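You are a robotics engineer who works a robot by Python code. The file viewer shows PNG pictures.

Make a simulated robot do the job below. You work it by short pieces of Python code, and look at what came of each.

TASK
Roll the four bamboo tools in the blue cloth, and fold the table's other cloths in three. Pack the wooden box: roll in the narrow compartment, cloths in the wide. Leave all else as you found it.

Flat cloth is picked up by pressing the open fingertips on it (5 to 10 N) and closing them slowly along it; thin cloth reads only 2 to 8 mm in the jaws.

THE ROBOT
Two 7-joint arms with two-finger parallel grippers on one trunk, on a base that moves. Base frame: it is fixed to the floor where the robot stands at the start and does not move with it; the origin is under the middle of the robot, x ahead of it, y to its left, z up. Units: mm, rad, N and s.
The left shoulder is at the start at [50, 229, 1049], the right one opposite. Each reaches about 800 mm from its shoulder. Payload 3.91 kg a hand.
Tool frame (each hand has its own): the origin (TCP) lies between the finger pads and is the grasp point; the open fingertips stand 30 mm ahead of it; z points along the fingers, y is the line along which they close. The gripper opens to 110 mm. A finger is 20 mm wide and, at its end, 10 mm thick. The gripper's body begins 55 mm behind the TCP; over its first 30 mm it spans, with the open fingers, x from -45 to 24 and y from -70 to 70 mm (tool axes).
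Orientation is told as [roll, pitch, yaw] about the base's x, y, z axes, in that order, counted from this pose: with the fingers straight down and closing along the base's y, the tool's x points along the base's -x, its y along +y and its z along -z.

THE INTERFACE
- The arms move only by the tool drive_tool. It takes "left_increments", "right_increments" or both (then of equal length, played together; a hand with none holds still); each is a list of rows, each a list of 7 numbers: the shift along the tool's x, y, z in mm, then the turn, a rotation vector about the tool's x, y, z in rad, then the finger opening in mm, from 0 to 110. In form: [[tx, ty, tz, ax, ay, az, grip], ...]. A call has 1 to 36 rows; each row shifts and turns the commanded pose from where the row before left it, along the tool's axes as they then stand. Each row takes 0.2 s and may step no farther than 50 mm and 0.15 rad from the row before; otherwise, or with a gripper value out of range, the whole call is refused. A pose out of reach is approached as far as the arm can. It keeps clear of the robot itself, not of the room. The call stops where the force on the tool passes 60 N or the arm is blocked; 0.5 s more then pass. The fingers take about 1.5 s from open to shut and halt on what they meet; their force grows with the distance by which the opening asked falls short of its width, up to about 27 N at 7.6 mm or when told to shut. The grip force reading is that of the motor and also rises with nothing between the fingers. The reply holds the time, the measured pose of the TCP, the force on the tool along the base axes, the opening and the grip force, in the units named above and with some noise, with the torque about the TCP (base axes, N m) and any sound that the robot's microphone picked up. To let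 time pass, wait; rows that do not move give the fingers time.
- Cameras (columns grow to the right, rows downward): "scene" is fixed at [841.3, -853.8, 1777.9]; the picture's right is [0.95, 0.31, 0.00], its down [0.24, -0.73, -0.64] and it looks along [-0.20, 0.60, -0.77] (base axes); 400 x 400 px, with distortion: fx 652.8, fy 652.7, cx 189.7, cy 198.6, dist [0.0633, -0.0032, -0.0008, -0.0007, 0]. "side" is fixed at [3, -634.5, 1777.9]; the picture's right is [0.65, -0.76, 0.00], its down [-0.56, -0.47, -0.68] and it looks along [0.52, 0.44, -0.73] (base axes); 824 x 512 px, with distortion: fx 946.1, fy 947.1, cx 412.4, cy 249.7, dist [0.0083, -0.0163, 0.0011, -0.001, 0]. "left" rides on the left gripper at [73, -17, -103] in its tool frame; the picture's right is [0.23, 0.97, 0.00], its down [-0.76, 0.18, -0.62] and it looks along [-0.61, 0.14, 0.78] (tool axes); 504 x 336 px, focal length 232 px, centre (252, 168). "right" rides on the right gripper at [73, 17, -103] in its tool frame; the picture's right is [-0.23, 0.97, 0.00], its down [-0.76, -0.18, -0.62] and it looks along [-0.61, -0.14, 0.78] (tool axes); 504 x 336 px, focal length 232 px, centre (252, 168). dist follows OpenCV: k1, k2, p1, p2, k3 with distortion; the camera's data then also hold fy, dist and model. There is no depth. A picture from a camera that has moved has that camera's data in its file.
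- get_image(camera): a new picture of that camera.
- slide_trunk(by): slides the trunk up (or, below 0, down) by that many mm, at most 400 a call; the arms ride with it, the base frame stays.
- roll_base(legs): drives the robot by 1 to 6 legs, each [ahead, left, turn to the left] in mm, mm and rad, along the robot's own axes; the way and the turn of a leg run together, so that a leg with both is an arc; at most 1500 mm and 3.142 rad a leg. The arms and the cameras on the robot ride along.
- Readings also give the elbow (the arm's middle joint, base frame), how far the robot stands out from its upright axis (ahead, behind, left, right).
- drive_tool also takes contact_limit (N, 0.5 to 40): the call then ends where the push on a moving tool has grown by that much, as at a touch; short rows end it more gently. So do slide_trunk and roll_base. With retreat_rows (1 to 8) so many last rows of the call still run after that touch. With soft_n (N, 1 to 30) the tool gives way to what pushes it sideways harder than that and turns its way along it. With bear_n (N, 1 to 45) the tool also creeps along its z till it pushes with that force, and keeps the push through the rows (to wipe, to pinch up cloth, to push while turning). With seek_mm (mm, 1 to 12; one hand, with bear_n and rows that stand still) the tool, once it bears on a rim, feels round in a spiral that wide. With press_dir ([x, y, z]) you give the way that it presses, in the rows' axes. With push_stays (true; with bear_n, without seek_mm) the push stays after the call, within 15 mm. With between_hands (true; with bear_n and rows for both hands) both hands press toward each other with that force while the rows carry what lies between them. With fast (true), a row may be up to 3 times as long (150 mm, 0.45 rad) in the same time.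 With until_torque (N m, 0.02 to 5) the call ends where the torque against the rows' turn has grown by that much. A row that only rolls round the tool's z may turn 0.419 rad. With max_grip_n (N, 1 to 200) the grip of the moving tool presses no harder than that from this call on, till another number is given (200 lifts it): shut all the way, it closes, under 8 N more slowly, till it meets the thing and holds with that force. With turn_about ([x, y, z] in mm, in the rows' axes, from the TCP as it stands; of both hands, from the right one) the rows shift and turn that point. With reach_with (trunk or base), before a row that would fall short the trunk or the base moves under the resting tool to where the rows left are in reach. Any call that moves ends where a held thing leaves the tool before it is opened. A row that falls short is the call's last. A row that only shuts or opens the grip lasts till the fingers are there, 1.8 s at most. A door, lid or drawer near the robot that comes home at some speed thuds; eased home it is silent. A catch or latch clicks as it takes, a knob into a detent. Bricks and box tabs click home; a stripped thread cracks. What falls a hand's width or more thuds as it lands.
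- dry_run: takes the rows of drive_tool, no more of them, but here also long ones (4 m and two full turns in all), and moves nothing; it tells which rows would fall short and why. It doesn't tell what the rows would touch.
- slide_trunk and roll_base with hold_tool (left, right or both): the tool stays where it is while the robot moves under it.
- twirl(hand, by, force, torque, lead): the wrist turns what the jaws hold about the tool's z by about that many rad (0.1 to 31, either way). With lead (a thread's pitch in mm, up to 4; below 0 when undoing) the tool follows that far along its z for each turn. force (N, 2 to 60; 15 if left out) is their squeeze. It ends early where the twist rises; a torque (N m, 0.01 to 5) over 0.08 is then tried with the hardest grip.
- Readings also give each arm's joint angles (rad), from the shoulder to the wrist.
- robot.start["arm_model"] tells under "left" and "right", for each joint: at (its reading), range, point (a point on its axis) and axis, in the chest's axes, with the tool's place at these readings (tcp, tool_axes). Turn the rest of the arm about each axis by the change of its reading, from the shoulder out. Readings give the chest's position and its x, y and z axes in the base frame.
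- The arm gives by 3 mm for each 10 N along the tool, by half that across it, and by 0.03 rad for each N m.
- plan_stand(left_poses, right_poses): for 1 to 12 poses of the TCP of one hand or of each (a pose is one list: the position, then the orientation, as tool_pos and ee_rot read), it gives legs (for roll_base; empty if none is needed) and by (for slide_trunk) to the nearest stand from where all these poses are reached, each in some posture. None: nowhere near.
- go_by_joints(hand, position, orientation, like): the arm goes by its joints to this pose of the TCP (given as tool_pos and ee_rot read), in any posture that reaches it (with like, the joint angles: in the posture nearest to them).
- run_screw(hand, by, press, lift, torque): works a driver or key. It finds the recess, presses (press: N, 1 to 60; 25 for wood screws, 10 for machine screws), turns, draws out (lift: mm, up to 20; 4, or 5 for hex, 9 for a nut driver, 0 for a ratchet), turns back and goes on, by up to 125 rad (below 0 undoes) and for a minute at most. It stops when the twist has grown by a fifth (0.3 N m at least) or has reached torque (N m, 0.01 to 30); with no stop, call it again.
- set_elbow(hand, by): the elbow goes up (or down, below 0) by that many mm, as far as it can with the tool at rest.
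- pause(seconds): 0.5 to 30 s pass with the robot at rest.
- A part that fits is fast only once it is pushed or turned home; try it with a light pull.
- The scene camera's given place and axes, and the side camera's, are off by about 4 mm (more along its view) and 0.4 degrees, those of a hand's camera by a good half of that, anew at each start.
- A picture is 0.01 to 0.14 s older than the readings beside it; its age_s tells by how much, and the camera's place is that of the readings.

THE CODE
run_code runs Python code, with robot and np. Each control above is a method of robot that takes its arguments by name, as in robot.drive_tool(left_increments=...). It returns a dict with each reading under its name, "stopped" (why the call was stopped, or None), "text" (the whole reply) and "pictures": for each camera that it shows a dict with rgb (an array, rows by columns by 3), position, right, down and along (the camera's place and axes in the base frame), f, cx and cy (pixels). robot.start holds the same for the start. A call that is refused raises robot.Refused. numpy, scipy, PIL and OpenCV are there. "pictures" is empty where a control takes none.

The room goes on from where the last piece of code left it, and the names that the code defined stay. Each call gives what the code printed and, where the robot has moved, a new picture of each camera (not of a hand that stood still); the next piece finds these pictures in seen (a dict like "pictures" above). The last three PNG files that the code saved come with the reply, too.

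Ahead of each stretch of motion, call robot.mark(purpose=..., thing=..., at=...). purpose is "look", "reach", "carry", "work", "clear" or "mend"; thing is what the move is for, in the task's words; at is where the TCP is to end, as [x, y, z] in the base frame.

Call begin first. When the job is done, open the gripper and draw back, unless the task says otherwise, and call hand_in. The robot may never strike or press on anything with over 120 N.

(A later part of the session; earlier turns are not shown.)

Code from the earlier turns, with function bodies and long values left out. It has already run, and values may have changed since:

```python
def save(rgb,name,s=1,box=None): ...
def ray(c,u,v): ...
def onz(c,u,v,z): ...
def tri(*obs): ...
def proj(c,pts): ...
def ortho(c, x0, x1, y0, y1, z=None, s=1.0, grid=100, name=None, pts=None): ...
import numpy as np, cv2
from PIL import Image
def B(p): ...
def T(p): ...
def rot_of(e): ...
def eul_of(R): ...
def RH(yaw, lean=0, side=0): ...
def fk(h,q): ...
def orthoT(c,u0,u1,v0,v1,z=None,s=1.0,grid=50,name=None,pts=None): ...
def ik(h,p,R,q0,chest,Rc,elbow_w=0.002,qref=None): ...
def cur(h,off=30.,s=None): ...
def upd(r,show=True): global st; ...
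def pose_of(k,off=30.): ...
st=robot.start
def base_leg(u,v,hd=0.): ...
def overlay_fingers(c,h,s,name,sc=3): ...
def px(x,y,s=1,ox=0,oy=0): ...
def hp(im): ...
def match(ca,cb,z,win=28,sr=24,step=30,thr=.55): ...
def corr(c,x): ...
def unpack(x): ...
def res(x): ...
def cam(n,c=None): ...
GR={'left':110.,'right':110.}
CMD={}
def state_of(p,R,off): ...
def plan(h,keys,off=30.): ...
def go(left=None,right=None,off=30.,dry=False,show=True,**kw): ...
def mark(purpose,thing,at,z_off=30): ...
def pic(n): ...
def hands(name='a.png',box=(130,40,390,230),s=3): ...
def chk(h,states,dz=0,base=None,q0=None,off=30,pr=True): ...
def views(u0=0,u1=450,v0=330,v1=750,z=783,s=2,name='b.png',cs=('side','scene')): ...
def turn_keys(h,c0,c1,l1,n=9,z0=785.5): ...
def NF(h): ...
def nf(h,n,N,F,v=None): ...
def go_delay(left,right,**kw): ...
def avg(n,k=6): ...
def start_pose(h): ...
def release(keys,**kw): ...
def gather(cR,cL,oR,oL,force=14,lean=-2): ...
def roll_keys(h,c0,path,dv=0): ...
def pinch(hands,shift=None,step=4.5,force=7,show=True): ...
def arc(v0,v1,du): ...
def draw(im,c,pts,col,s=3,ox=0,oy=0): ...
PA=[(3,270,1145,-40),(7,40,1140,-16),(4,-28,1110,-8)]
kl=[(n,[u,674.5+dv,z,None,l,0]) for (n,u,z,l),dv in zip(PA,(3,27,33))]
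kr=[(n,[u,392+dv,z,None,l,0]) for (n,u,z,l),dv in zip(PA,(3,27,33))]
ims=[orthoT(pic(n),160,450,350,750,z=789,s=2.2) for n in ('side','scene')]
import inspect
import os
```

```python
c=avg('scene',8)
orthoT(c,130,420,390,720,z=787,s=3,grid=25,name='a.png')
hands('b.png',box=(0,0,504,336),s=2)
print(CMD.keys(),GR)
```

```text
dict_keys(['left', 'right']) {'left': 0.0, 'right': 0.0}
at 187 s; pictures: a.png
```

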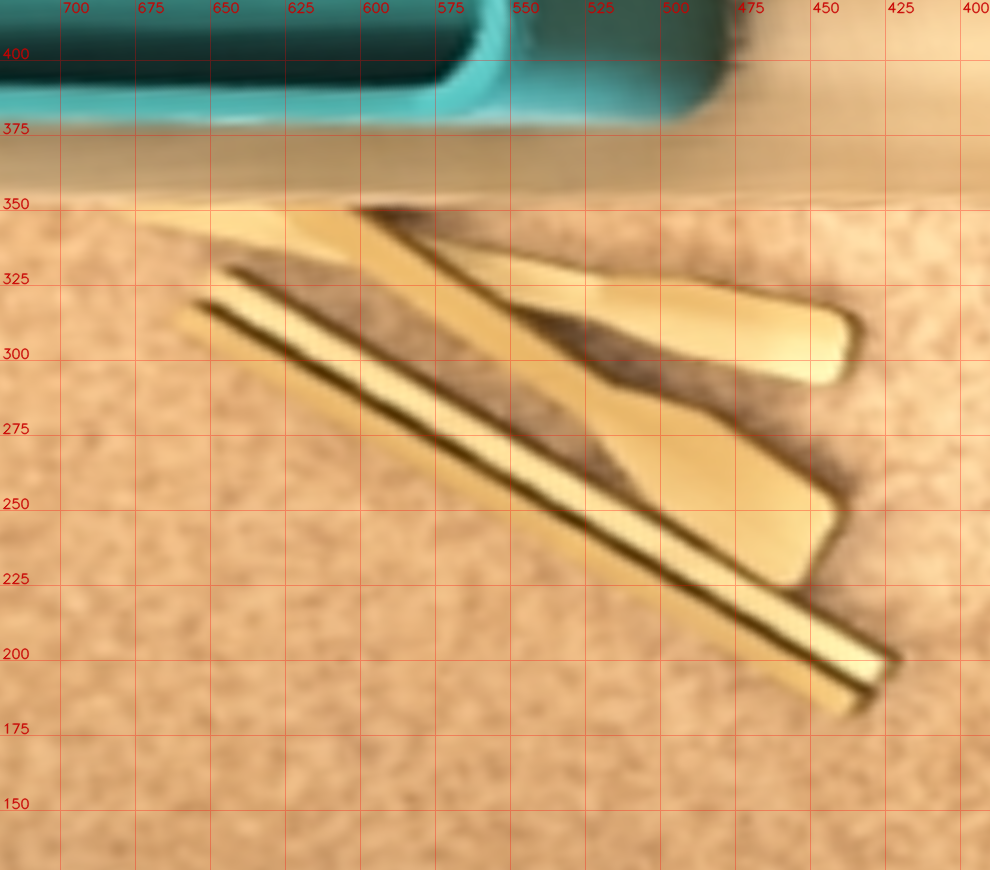

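```python
def both(keys,vl,vr):
    # keys: (rows,u,dv,z,lean,grip)
    L=[(k[0],[k[1],vl+k[2],k[3],-90,k[4],0],k[5]) for k in keys]
    R=[(k[0],[k[1],vr+k[2],k[3],90,k[4],0],k[5]) for k in keys]
    return dict(left=L,right=R)
K=both([(4,-26,85,1065,-6,0),(3,25,85,975,-3,0),(4,118,85,868,0,0),(5,197,85,798,0,0)],707,424)
go(**K,dry=True)
for h in K: chk(h,[k[1] for k in K[h]])
```

```text
16 rows, max step 39.1 0.019
every row is in reach
l [-26, 792, 1065, -90, -6, 0] [ 2.41  1.17 -1.54  2.22  2.26 -1.93 -0.39] err 0.0 0.0 el [-155. 1042. 1155.]
l [25, 792, 975, -90, -3, 0] [ 2.19  1.18 -1.7   2.25  1.99 -1.74 -0.48] err 0.0 0.0 el [-136. 1044. 1127.]
l [118, 792, 868, -90, 0, 0] [ 1.91  1.02 -1.86  1.98  1.73 -1.5  -0.65] err 0.0 0.0 el [ -78. 1019. 1105.]
l [197, 792, 798, -90, 0, 0] [ 1.74  0.83 -1.9   1.64  1.67 -1.36 -0.8 ] err 0.0 0.0 el [ -27.  982. 1080.]
r [-26, 509, 1065, 90, -6, 0] [ 2.38  0.38 -1.51  1.99  2.3  -1.59  0.07] err 0.0 0.0 el [ -41.  209. 1265.]
r [25, 509, 975, 90, -3, 0] [ 2.19  0.38 -1.68  2.02  2.09 -1.45  0.01] err 0.0 0.0 el [  -3.  210. 1220.]
r [118, 509, 868, 90, 0, 0] [ 1.94  0.32 -1.88  1.77  1.89 -1.33 -0.21] err 0.0 0.0 el [  38.  227. 1153.]
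r [197, 509, 798, 90, 0, 0] [ 1.76  0.23 -1.95  1.43  1.82 -1.27 -0.44] err 0.0 0.0 el [  58.  256. 1102.]
at 187 s; pictures: scene, side
```

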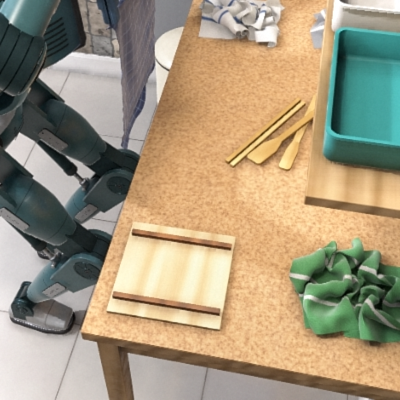

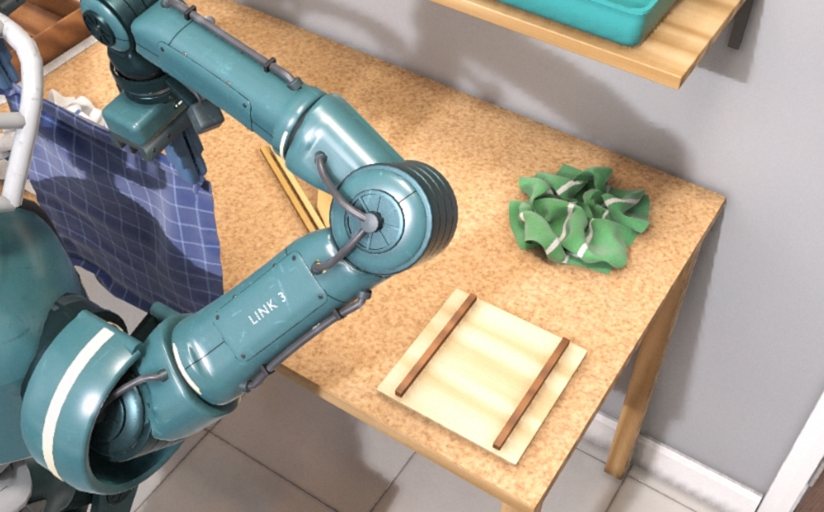

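```python
K=both([(5,-26,85,1065,-6,0),(4,25,85,975,-3,0),(4,118,85,868,0,0),(5,199,85,797,0,0)],707,424)
mark('carry','blue cloth',[199,509,797])
go(**K)
```

```text
l tip [198.3 792.7 796.4 -90.1   0.1  -0.2   1.9] F [-0.4 -1.  -0.2] g 18.3 q [ 1.73  0.83 -1.9   1.63  1.67 -1.35 -0.8 ] el [ -27.  982. 1080.]
r tip [197.9 509.5 796.   90.1   0.1   0.1   2.1] F [-0.4  0.9 -0.5] g 13.2 q [ 1.75  0.22 -1.94  1.42  1.81 -1.28 -0.44] el [  59.  257. 1099.]
t 190.8 base [-298.  535.] 0.3 chest z 1050.5
at 191 s; pictures: scene, right, left, side
```

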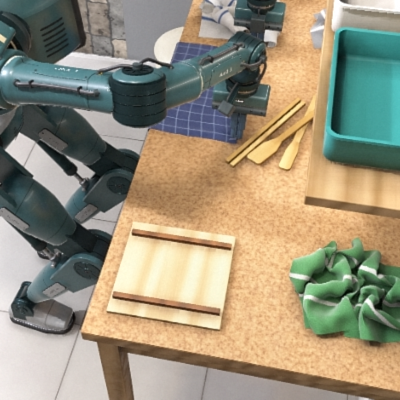

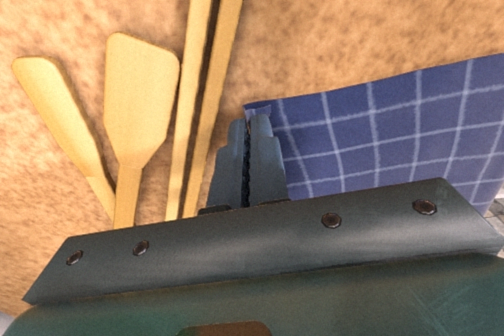

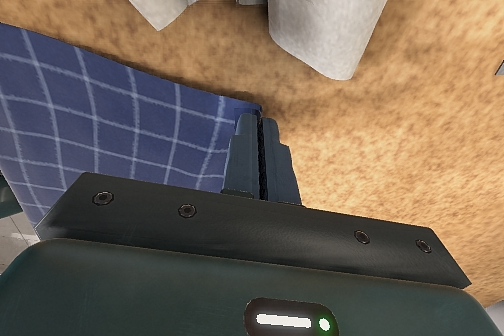

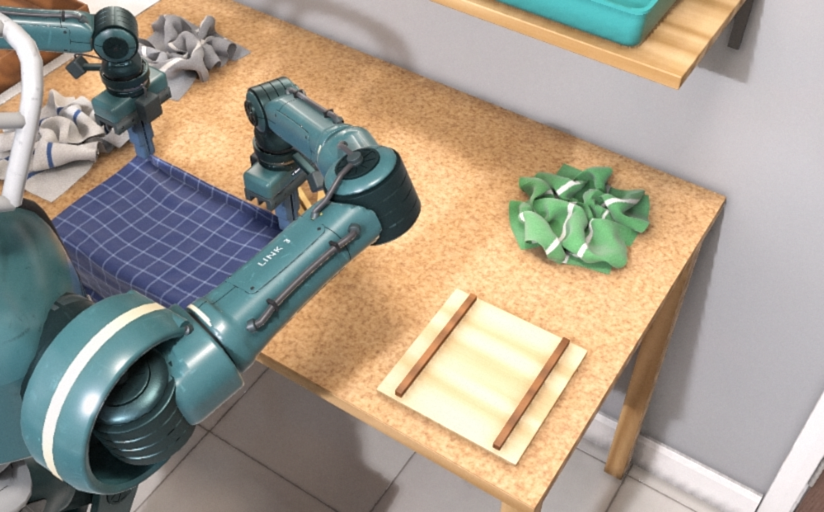

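```python
mark('reach','bamboo sticks',[199,509,797])
leg=base_leg(-215,645,0);print(leg)
r=upd(robot.roll_base(legs=[leg],hold_tool='both'))
CMD.clear()
c=pic('right')
save(c['rgb'],'a.png',2)
orthoT(c,150,420,400,700,z=789,s=3,grid=25,name='b.png')
```

```text
[83.35257530060372, 109.41295701932498, -0.005845635352419609]
l tip [199.7 792.9 796.5 -90.   -0.   -0.2   1.9] F [-0.3 -0.5 -0.2] g 18.0 q [ 1.74  0.71 -1.89  1.97  1.61 -1.33 -0.33] el [  84. 1061. 1087.]
r tip [200.  509.3 796.5  89.7   0.1   0.2   2.1] F [-0.4  0.7 -0.6] g 12.7 q [ 1.87  0.62 -2.04  1.95  1.7  -1.22 -0.32] el [  92.  249. 1119.]
t 194.8 base [-213.  649.] -0.1 chest z 1050.1
at 195 s; pictures: scene, side, a.png, b.png
```

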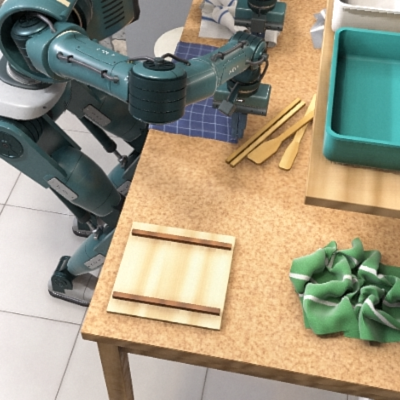

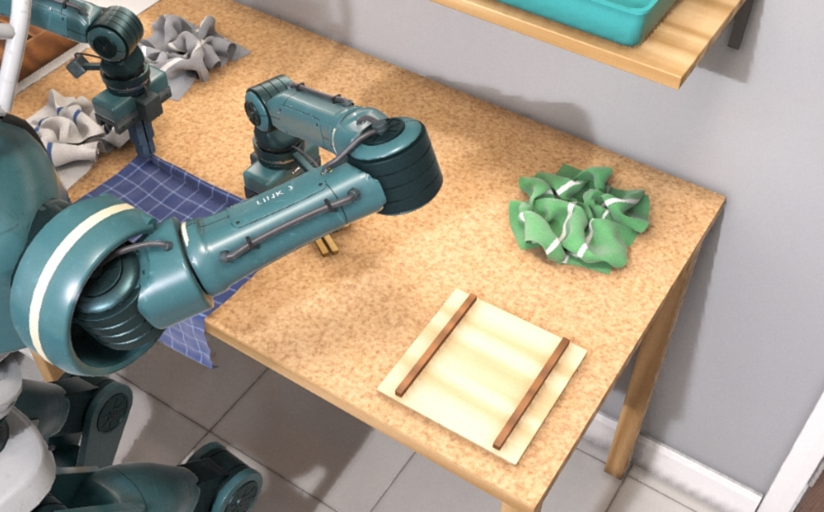

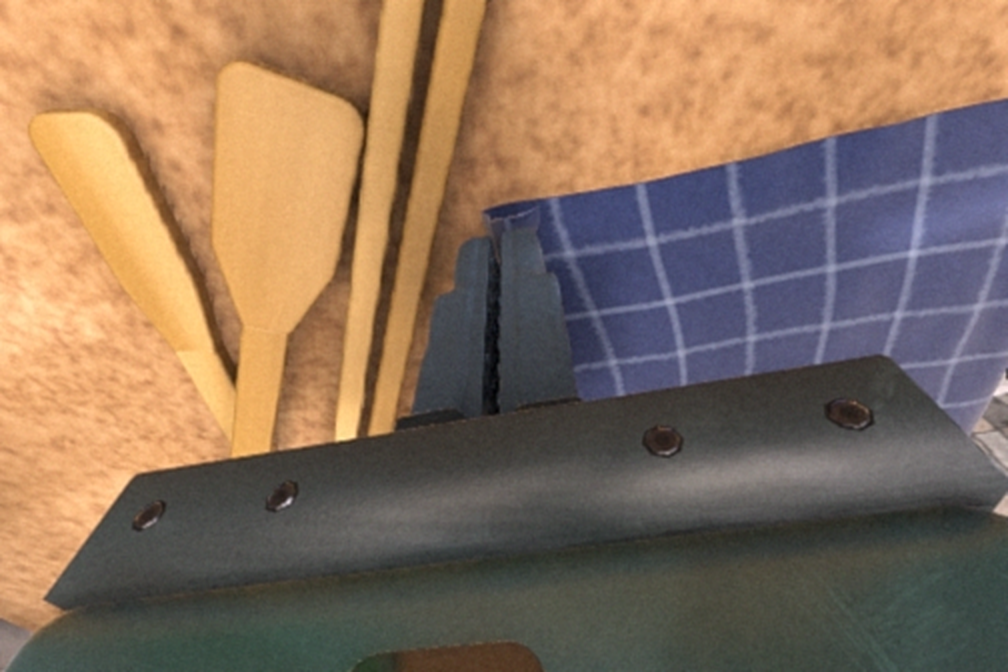

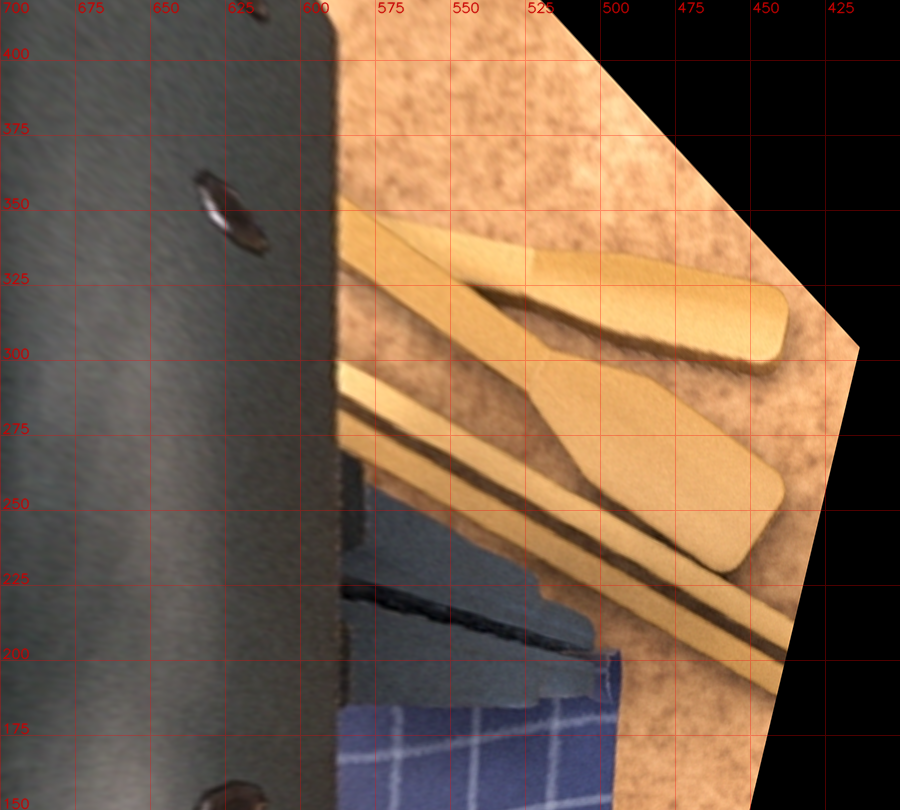

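```python
mark('reach','bamboo sticks',[259.5,545,803])
r=release(dict(right=[(3,[199,509,799,90,0,0],30),(3,[208,513,828,82,0,0],38),(4,[256,543,822,62,0,0],38),(2,[259.5,545,805,60.3,0,0],38)]))
c=pic('right')
save(c['rgb'],'a.png',2)
orthoT(c,150,420,400,700,z=789,s=3,grid=25,name='b.png')
```

```text
l tip [199.8 793.  796.5 -90.   -0.   -0.2   1.9] F [-0.1  0.  -0.2] g 18.0 q [ 1.75  0.71 -1.89  1.97  1.62 -1.34 -0.33] el [  84. 1061. 1087.]
r tip [259.2 545.  804.4  60.6   0.3  -0.   38.4] F [-0.2  0.1 -0.7] g 0.1 q [ 1.84  0.45 -2.01  1.66  1.8  -1.24  0.06] el [ 118.  297. 1118.]
t 197.8 base [-213.  649.] -0.1 chest z 1049.1
at 198 s; pictures: scene, right, side, a.png, b.png
```

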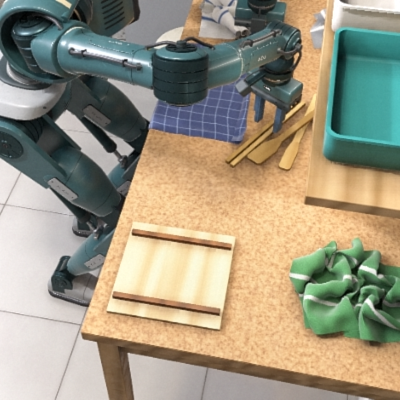

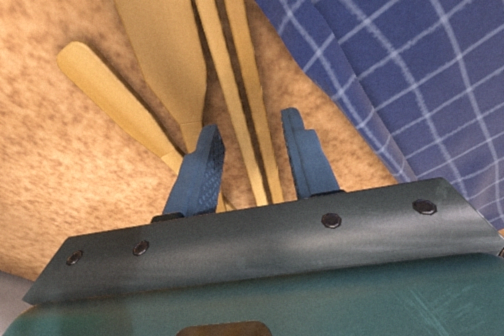

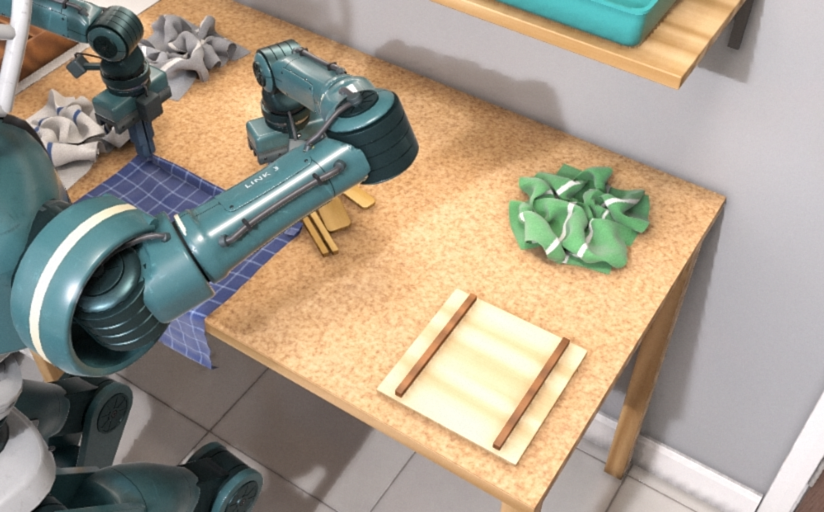

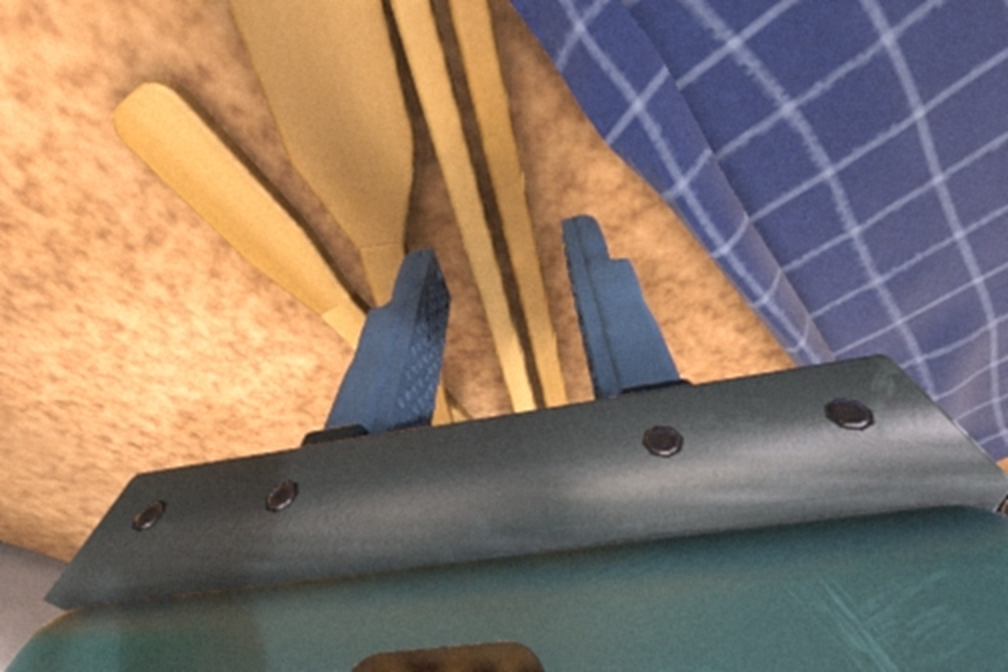

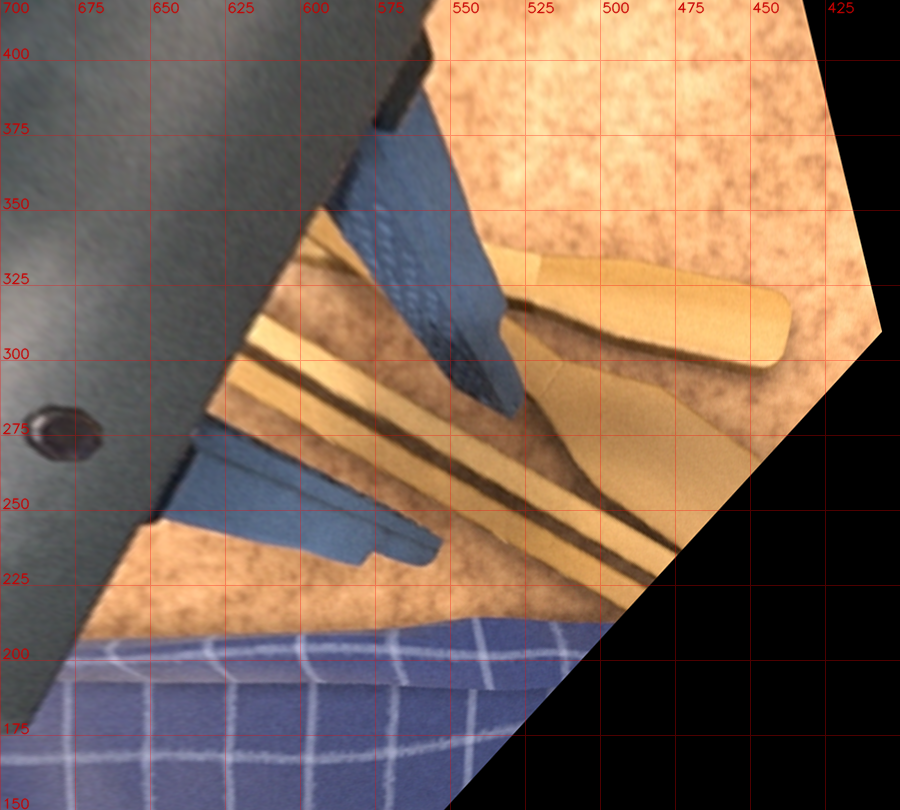

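```python
go(right=[(3,[259,545,784.8,60.3,0,0],37),(1,None,26),(1,None,14),(2,None,14)],left=[(3,[200,793,786,-90,0,0],0),(4,None,0)])
mark('carry','bamboo sticks',[100,650,800])
hands('a.png',box=(0,0,504,336),s=2)
```

```text
l tip [199.8 793.1 786.5 -90.   -0.   -0.2   1.9] F [-0.5  0.2  0.6] g 18.3 q [ 1.73  0.7  -1.9   1.96  1.59 -1.32 -0.33] el [  86. 1060. 1081.]
r tip [258.9 544.8 785.2  60.2  -0.2  -0.   19.1] F [ 0.   0.  -0.7] g 13.5 q [ 1.81  0.44 -2.03  1.66  1.76 -1.2   0.08] el [ 120.  298. 1108.]
t 204.7 base [-213.  649.] -0.1 chest z 1049.1
at 205 s; pictures: scene, right, left, side
```

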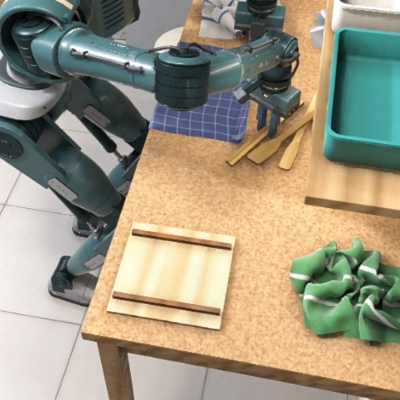

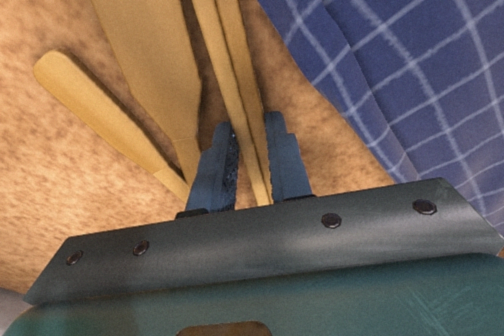

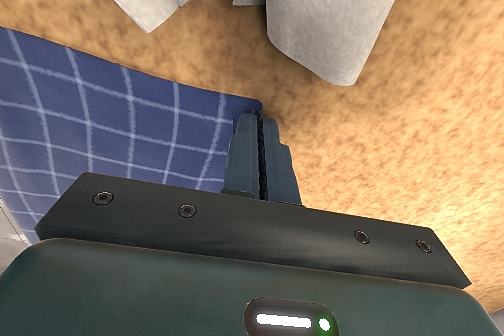

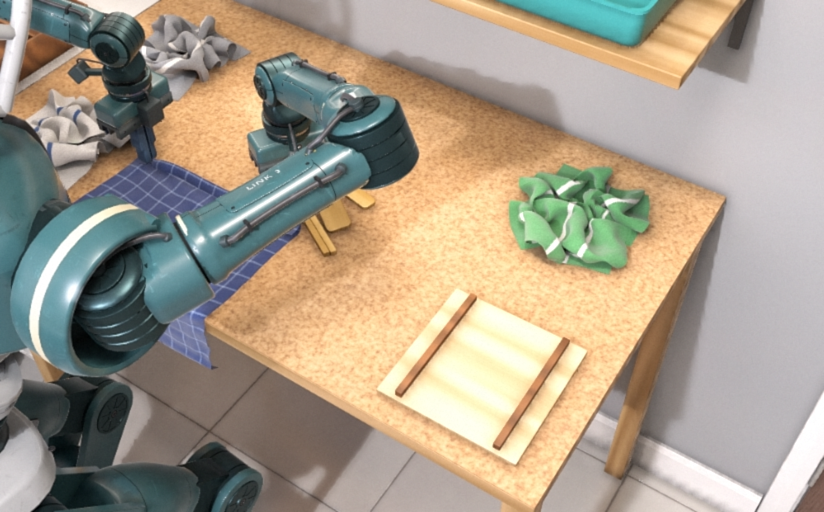

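```python
K=dict(right=[(3,[252,548,815,61,0,0],14),(4,[160,612,820,80,0,0],14),(4,[114,653,798,90,0,0],14)])
r=go(**K,dry=True)
if 'every row' in r['text']:
    go(**K)
    go(right=[(3,[114,653,784,90,0,0],14)],contact_limit=2.5)
```

```text
11 rows, max step 35.9 0.108
every row is in reach
l tip [199.8 793.1 786.5 -90.   -0.   -0.2   1.9] F [-0.5  0.3  0.3] g 18.6 q [ 1.72  0.7  -1.9   1.96  1.59 -1.32 -0.33] el [  86. 1060. 1082.]
r tip [113.8 653.8 798.   90.1   0.   -0.3  19.1] F [-0.1 -0.4 -0.8] g 14.0 q [ 1.86  0.19 -1.94  2.    1.71 -1.18  0.15] el [ 136.  375. 1129.]
t 207.4 base [-213.  649.] -0.1 chest z 1049.9
l tip [199.8 793.2 786.6 -90.   -0.   -0.2   1.9] F [-0.3  0.1  0.5] g 18.3 q [ 1.72  0.7  -1.9   1.96  1.59 -1.32 -0.33] el [  86. 1060. 1082.]
r tip [114.4 652.9 784.2  90.   -0.1   0.2  19.1] F [-0.1 -0.3  0.1] g 12.8 q [ 1.83  0.18 -1.96  1.99  1.68 -1.16  0.16] el [ 139.  378. 1122.]
t 208.4 base [-213.  649.] -0.1 chest z 1049.9
at 208 s; pictures: scene, right, side
```

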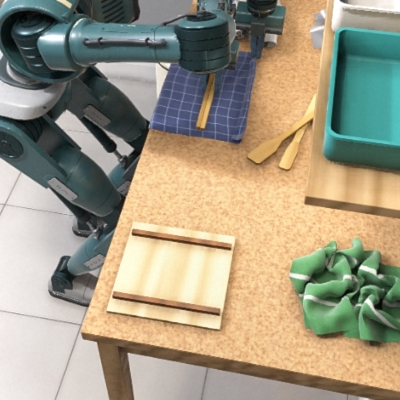

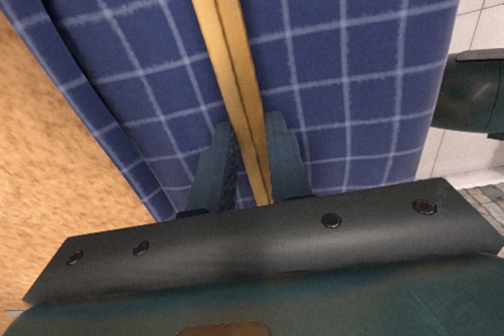

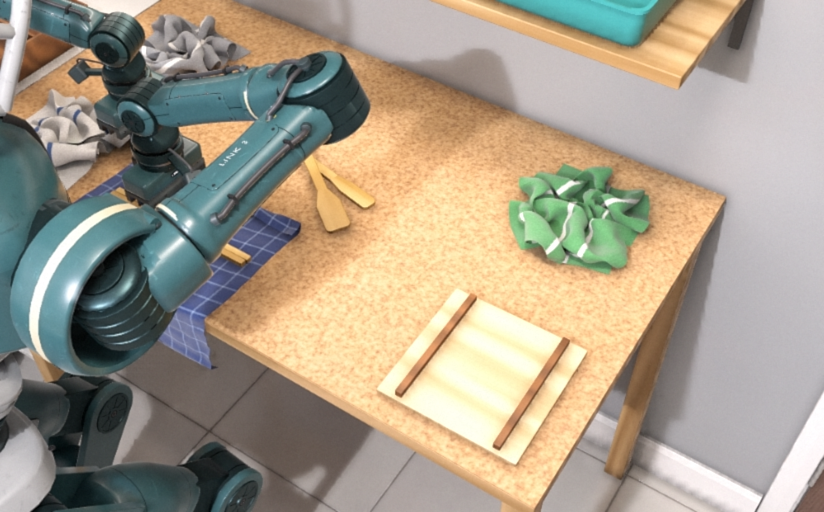

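```python
mark('reach','wide bamboo spatula',[317,555,810])
r=release(dict(right=[(2,[114,653,787,90,0,0],30),(2,[120,650,820,88,0,0],34),(5,[305,561,830,58,0,0],34),(2,[316,555,812,55,0,0],34)]))
c=pic('right')
save(c['rgb'],'a.png',2)
orthoT(c,220,420,420,660,z=793,s=4,grid=25,name='b.png')
orthoT(pic('side'),200,450,400,720,z=789,s=3,grid=25,name='c.png')
```

```text
l tip [199.9 793.  786.6 -90.   -0.   -0.2   1.9] F [-0.2  0.2  0.5] g 18.5 q [ 1.73  0.7  -1.9   1.96  1.59 -1.32 -0.33] el [  86. 1060. 1081.]
r tip [315.7 554.1 812.   55.    0.   -0.2  34. ] F [-0.3 -0.2 -0.3] g 0.1 q [ 1.8   0.34 -1.98  1.38  1.86 -1.29 -0.01] el [ 131.  329. 1109.]
t 211.6 base [-213.  649.] -0.1 chest z 1049.2
at 212 s; pictures: scene, right, side, a.png, b.png, c.png
```

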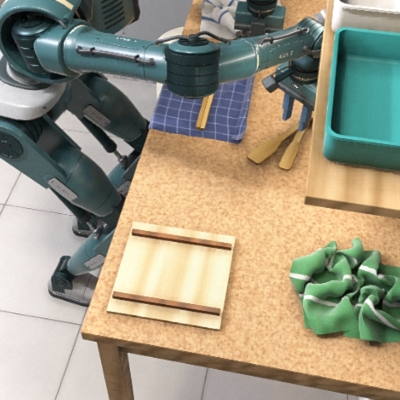

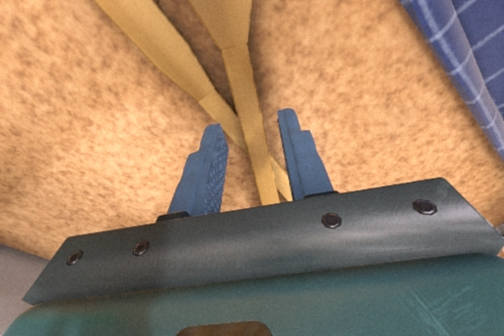

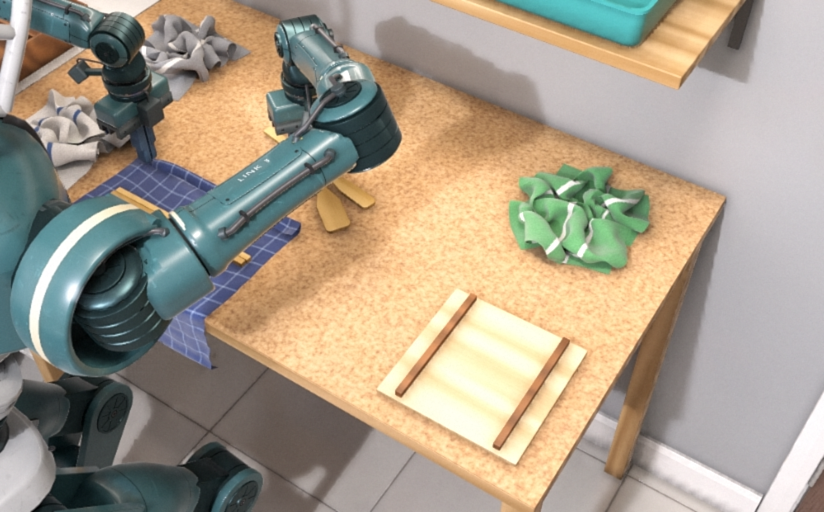

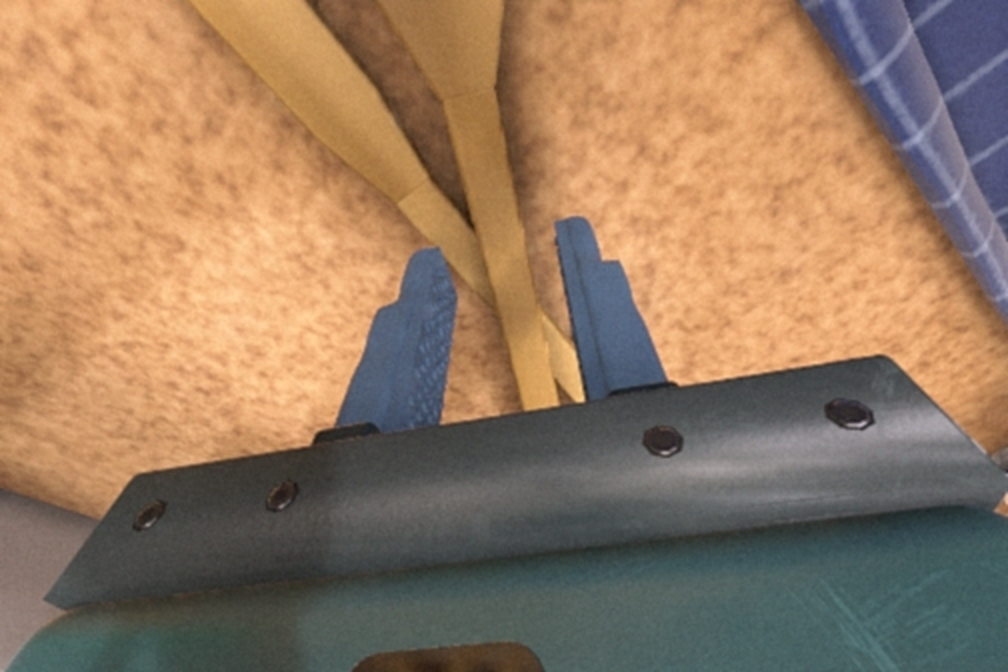

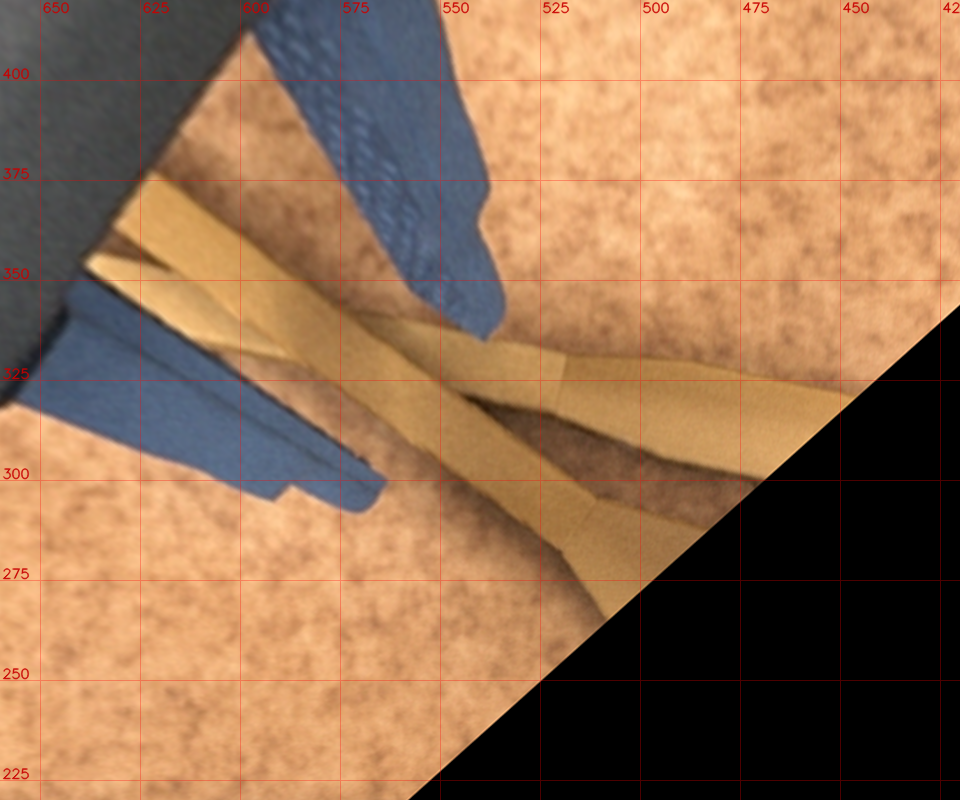

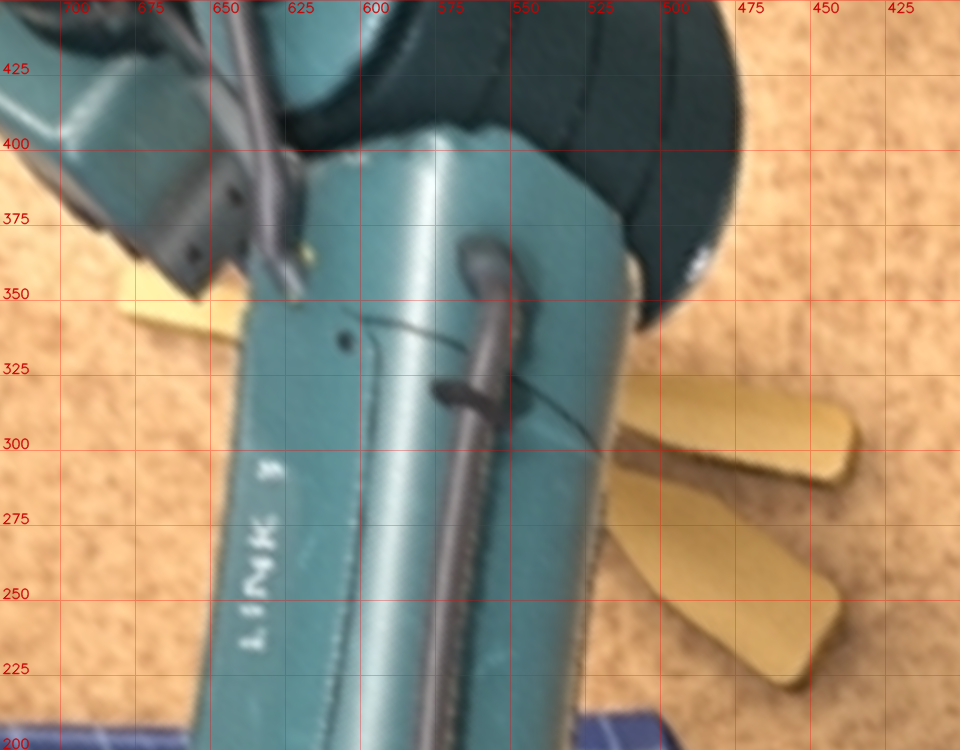

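```python
go(right=[(4,[316.5,555,790.8,54.5,0,0],32)],contact_limit=3)
z=max(cur('right')[2],790.8)+(0.7 if st['stopped'] else 0)
go(right=[(1,[None,None,z],22),(1,None,9),(3,None,9)])
hands('a.png',box=(0,0,504,336),s=2)
```

```text
l tip [199.8 793.1 786.6 -90.   -0.   -0.2   1.9] F [-0.3  0.3  0.7] g 18.0 q [ 1.73  0.7  -1.9   1.96  1.59 -1.32 -0.33] el [  86. 1060. 1081.]
r tip [315.9 555.4 790.9  54.6   0.   -0.2  34. ] F [-0.3 -0.3  0.1] g 0.0 q [ 1.76  0.33 -2.    1.37  1.83 -1.26  0.  ] el [ 135.  331. 1097.]
t 213.0 base [-213.  649.] -0.1 chest z 1049.2
l tip [199.8 793.1 786.5 -90.   -0.   -0.2   1.9] F [-0.2  0.3  0.4] g 18.1 q [ 1.73  0.7  -1.9   1.96  1.59 -1.32 -0.33] el [  86. 1060. 1081.]
r tip [315.9 555.2 790.9  54.6  -0.1  -0.1  15.1] F [-0.5 -0.2 -0.5] g 18.0 q [ 1.76  0.33 -2.    1.37  1.83 -1.26  0.  ] el [ 134.  332. 1097.]
t 214.5 base [-213.  649.] -0.1 chest z 1049.2
at 215 s; pictures: scene, right, side
```

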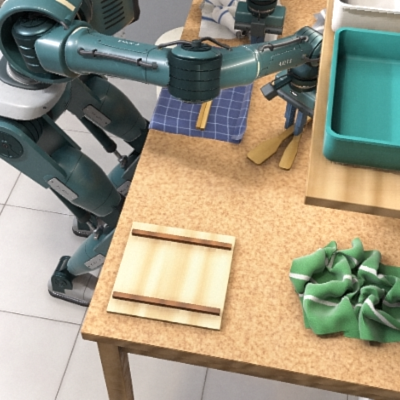

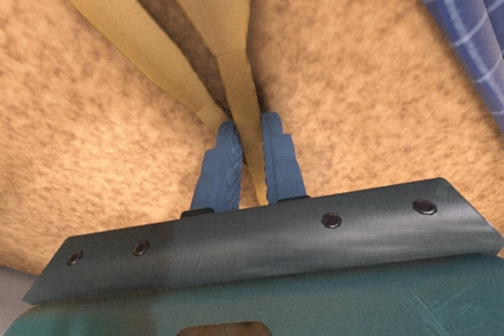

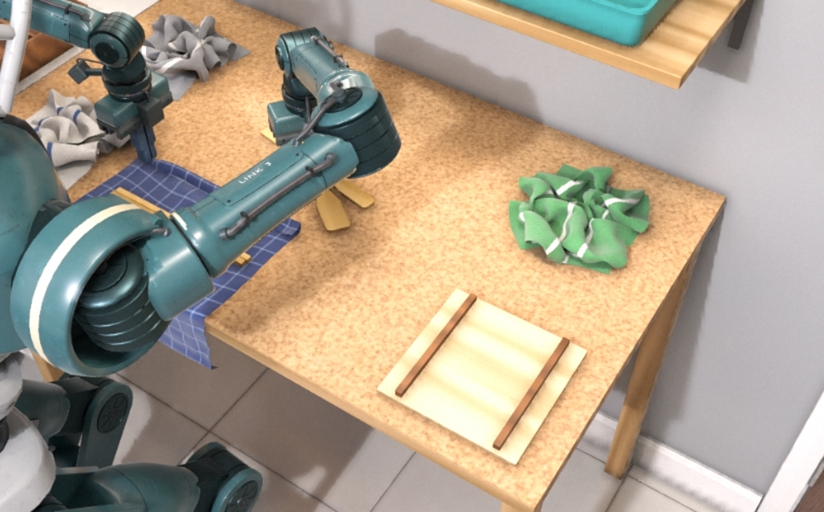

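```python
mark('carry','wide bamboo spatula',[114,658,796])
go(right=[(3,[308,558,832,55,0,0],9),(5,[165,620,840,80,0,0],9),(4,[114,658,812,90,0,0],9)])
c=pic('right')
orthoT(c,30,230,480,760,z=797,s=3,grid=25,name='b.png')
orthoT(pic('scene'),0,260,460,840,z=797,s=2.5,grid=25,name='c.png')
```

```text
l tip [199.8 793.1 786.6 -90.   -0.   -0.2   1.9] F [ 0.1 -0.5  0.6] g 18.0 q [ 1.72  0.7  -1.9   1.96  1.59 -1.32 -0.33] el [  86. 1060. 1082.]
r tip [113.9 658.7 811.9  89.9   0.2  -0.1  15.1] F [-0.1 -0.3 -1.1] g 18.1 q [ 1.87  0.18 -1.91  1.98  1.75 -1.2   0.14] el [ 136.  377. 1136.]
t 217.3 base [-213.  649.] -0.1 chest z 1049.9
at 217 s; pictures: scene, right, side, b.png, c.png
```

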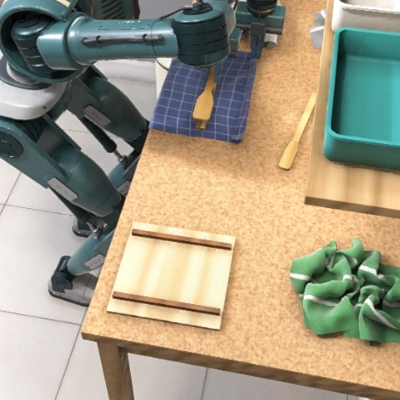

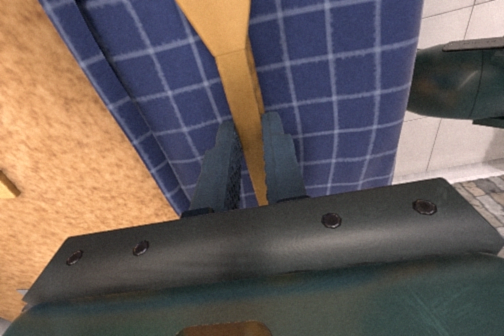

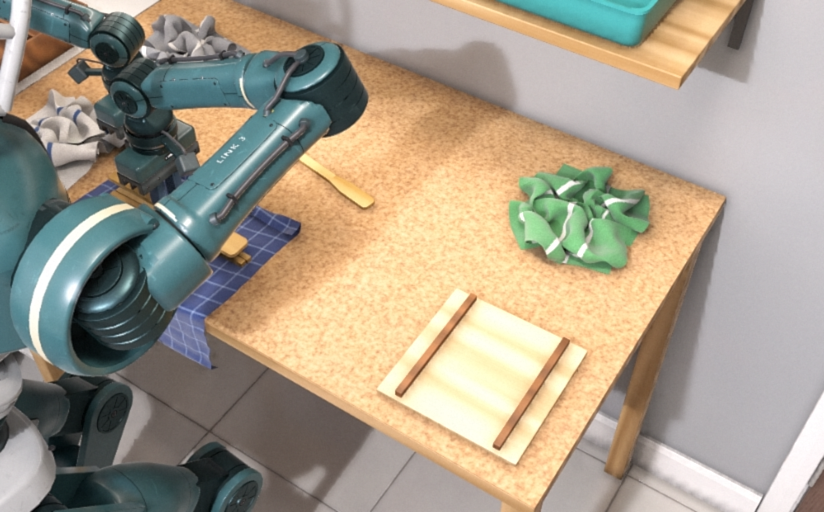

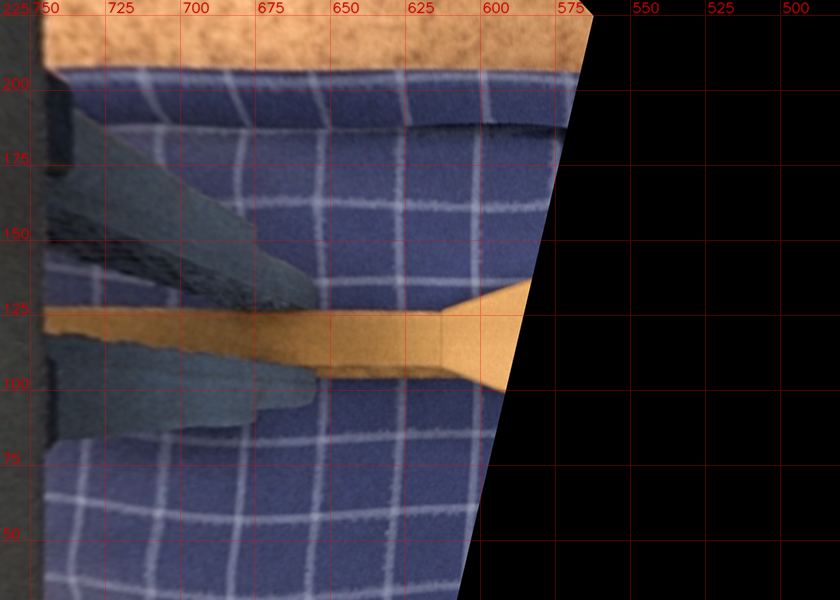

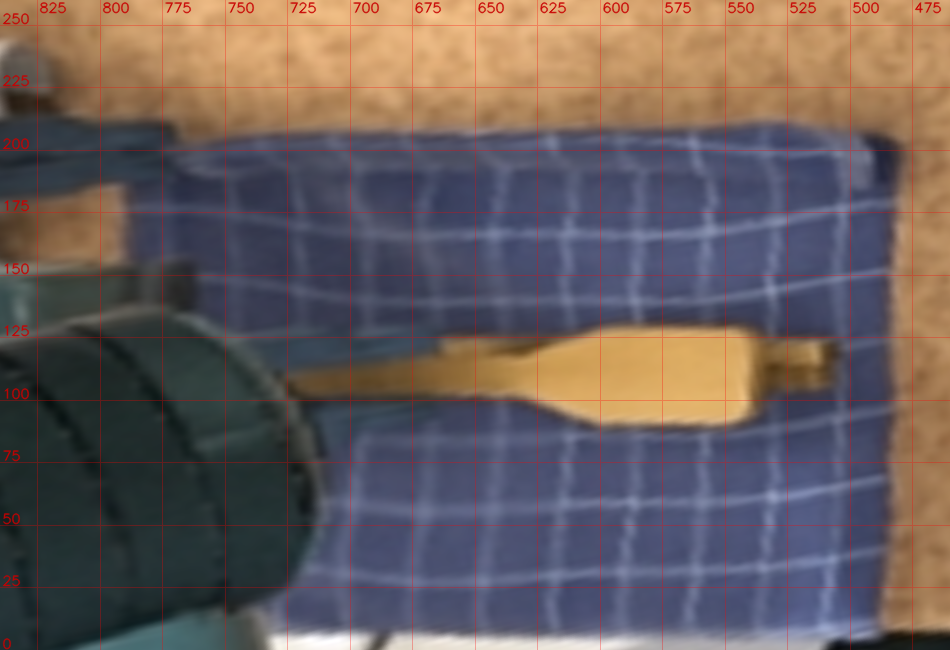

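```python
go(right=[(2,[113.7,666,801,90,0,0],9),(3,[113.7,666,790,90,0,0],9)],contact_limit=2.5)
```

```text
STOPPED: stopped in row 5 (right hand): the force on the tool changed by as much as was asked; the commanded pose now lies on the row's line, as far along as the tool got
l tip [199.8 793.1 786.5 -90.   -0.   -0.2   1.9] F [ 0.1 -0.3  0.4] g 17.9 q [ 1.72  0.7  -1.9   1.96  1.59 -1.32 -0.33] el [  86. 1060. 1082.]
r tip [114.8 665.4 791.3  89.9   0.2  -0.   15.1] F [-0.5 -0.   0.2] g 18.4 q [ 1.84  0.14 -1.95  1.95  1.72 -1.17  0.16] el [ 139.  389. 1127.]
t 219.2 base [-213.  649.] -0.1 chest z 1050.6
at 219 s; pictures: scene, right, side
```

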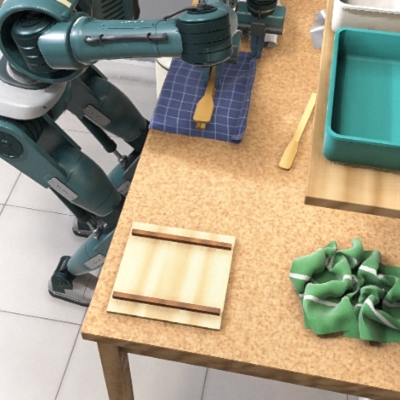

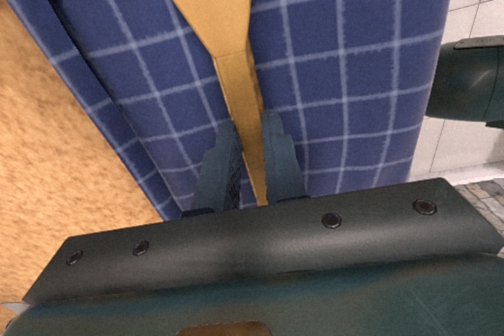

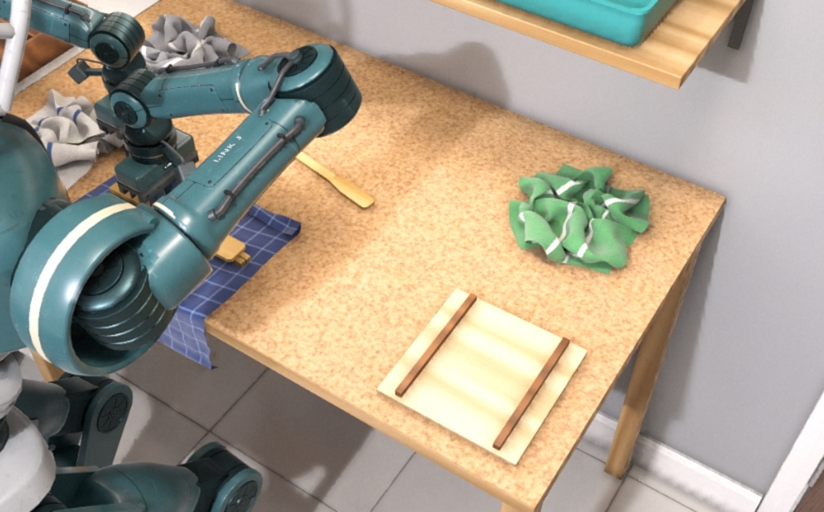

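```python
mark('reach','narrow bamboo spatula',[329,555,785])
r=release(dict(right=[(2,[114.6,665.5,793,90,0,0],30),(2,[119,662,828,89,0,0],36),(5,[318,562,826,79,0,0],38),(2,[329,555,803,78,0,0],38)]))
c=pic('right')
orthoT(c,250,420,440,680,z=789,s=4,grid=25,name='b.png')
orthoT(pic('scene'),0,260,460,840,z=797,s=2.5,grid=25,name='c.png')
```

```text
l tip [199.8 793.1 786.6 -90.   -0.   -0.3   1.9] F [-0.  -0.1  0.1] g 18.1 q [ 1.72  0.7  -1.9   1.96  1.59 -1.32 -0.33] el [  86. 1060. 1082.]
r tip [328.7 554.7 803.5  78.2   0.2   0.2  37.6] F [-0.9  0.1 -0.6] g 0.1 q [ 1.75  0.31 -1.96  1.3   1.84 -1.31 -0.45] el [ 137.  337. 1098.]
t 223.0 base [-213.  649.] -0.1 chest z 1050.2
at 223 s; pictures: scene, right, side, b.png, c.png
```

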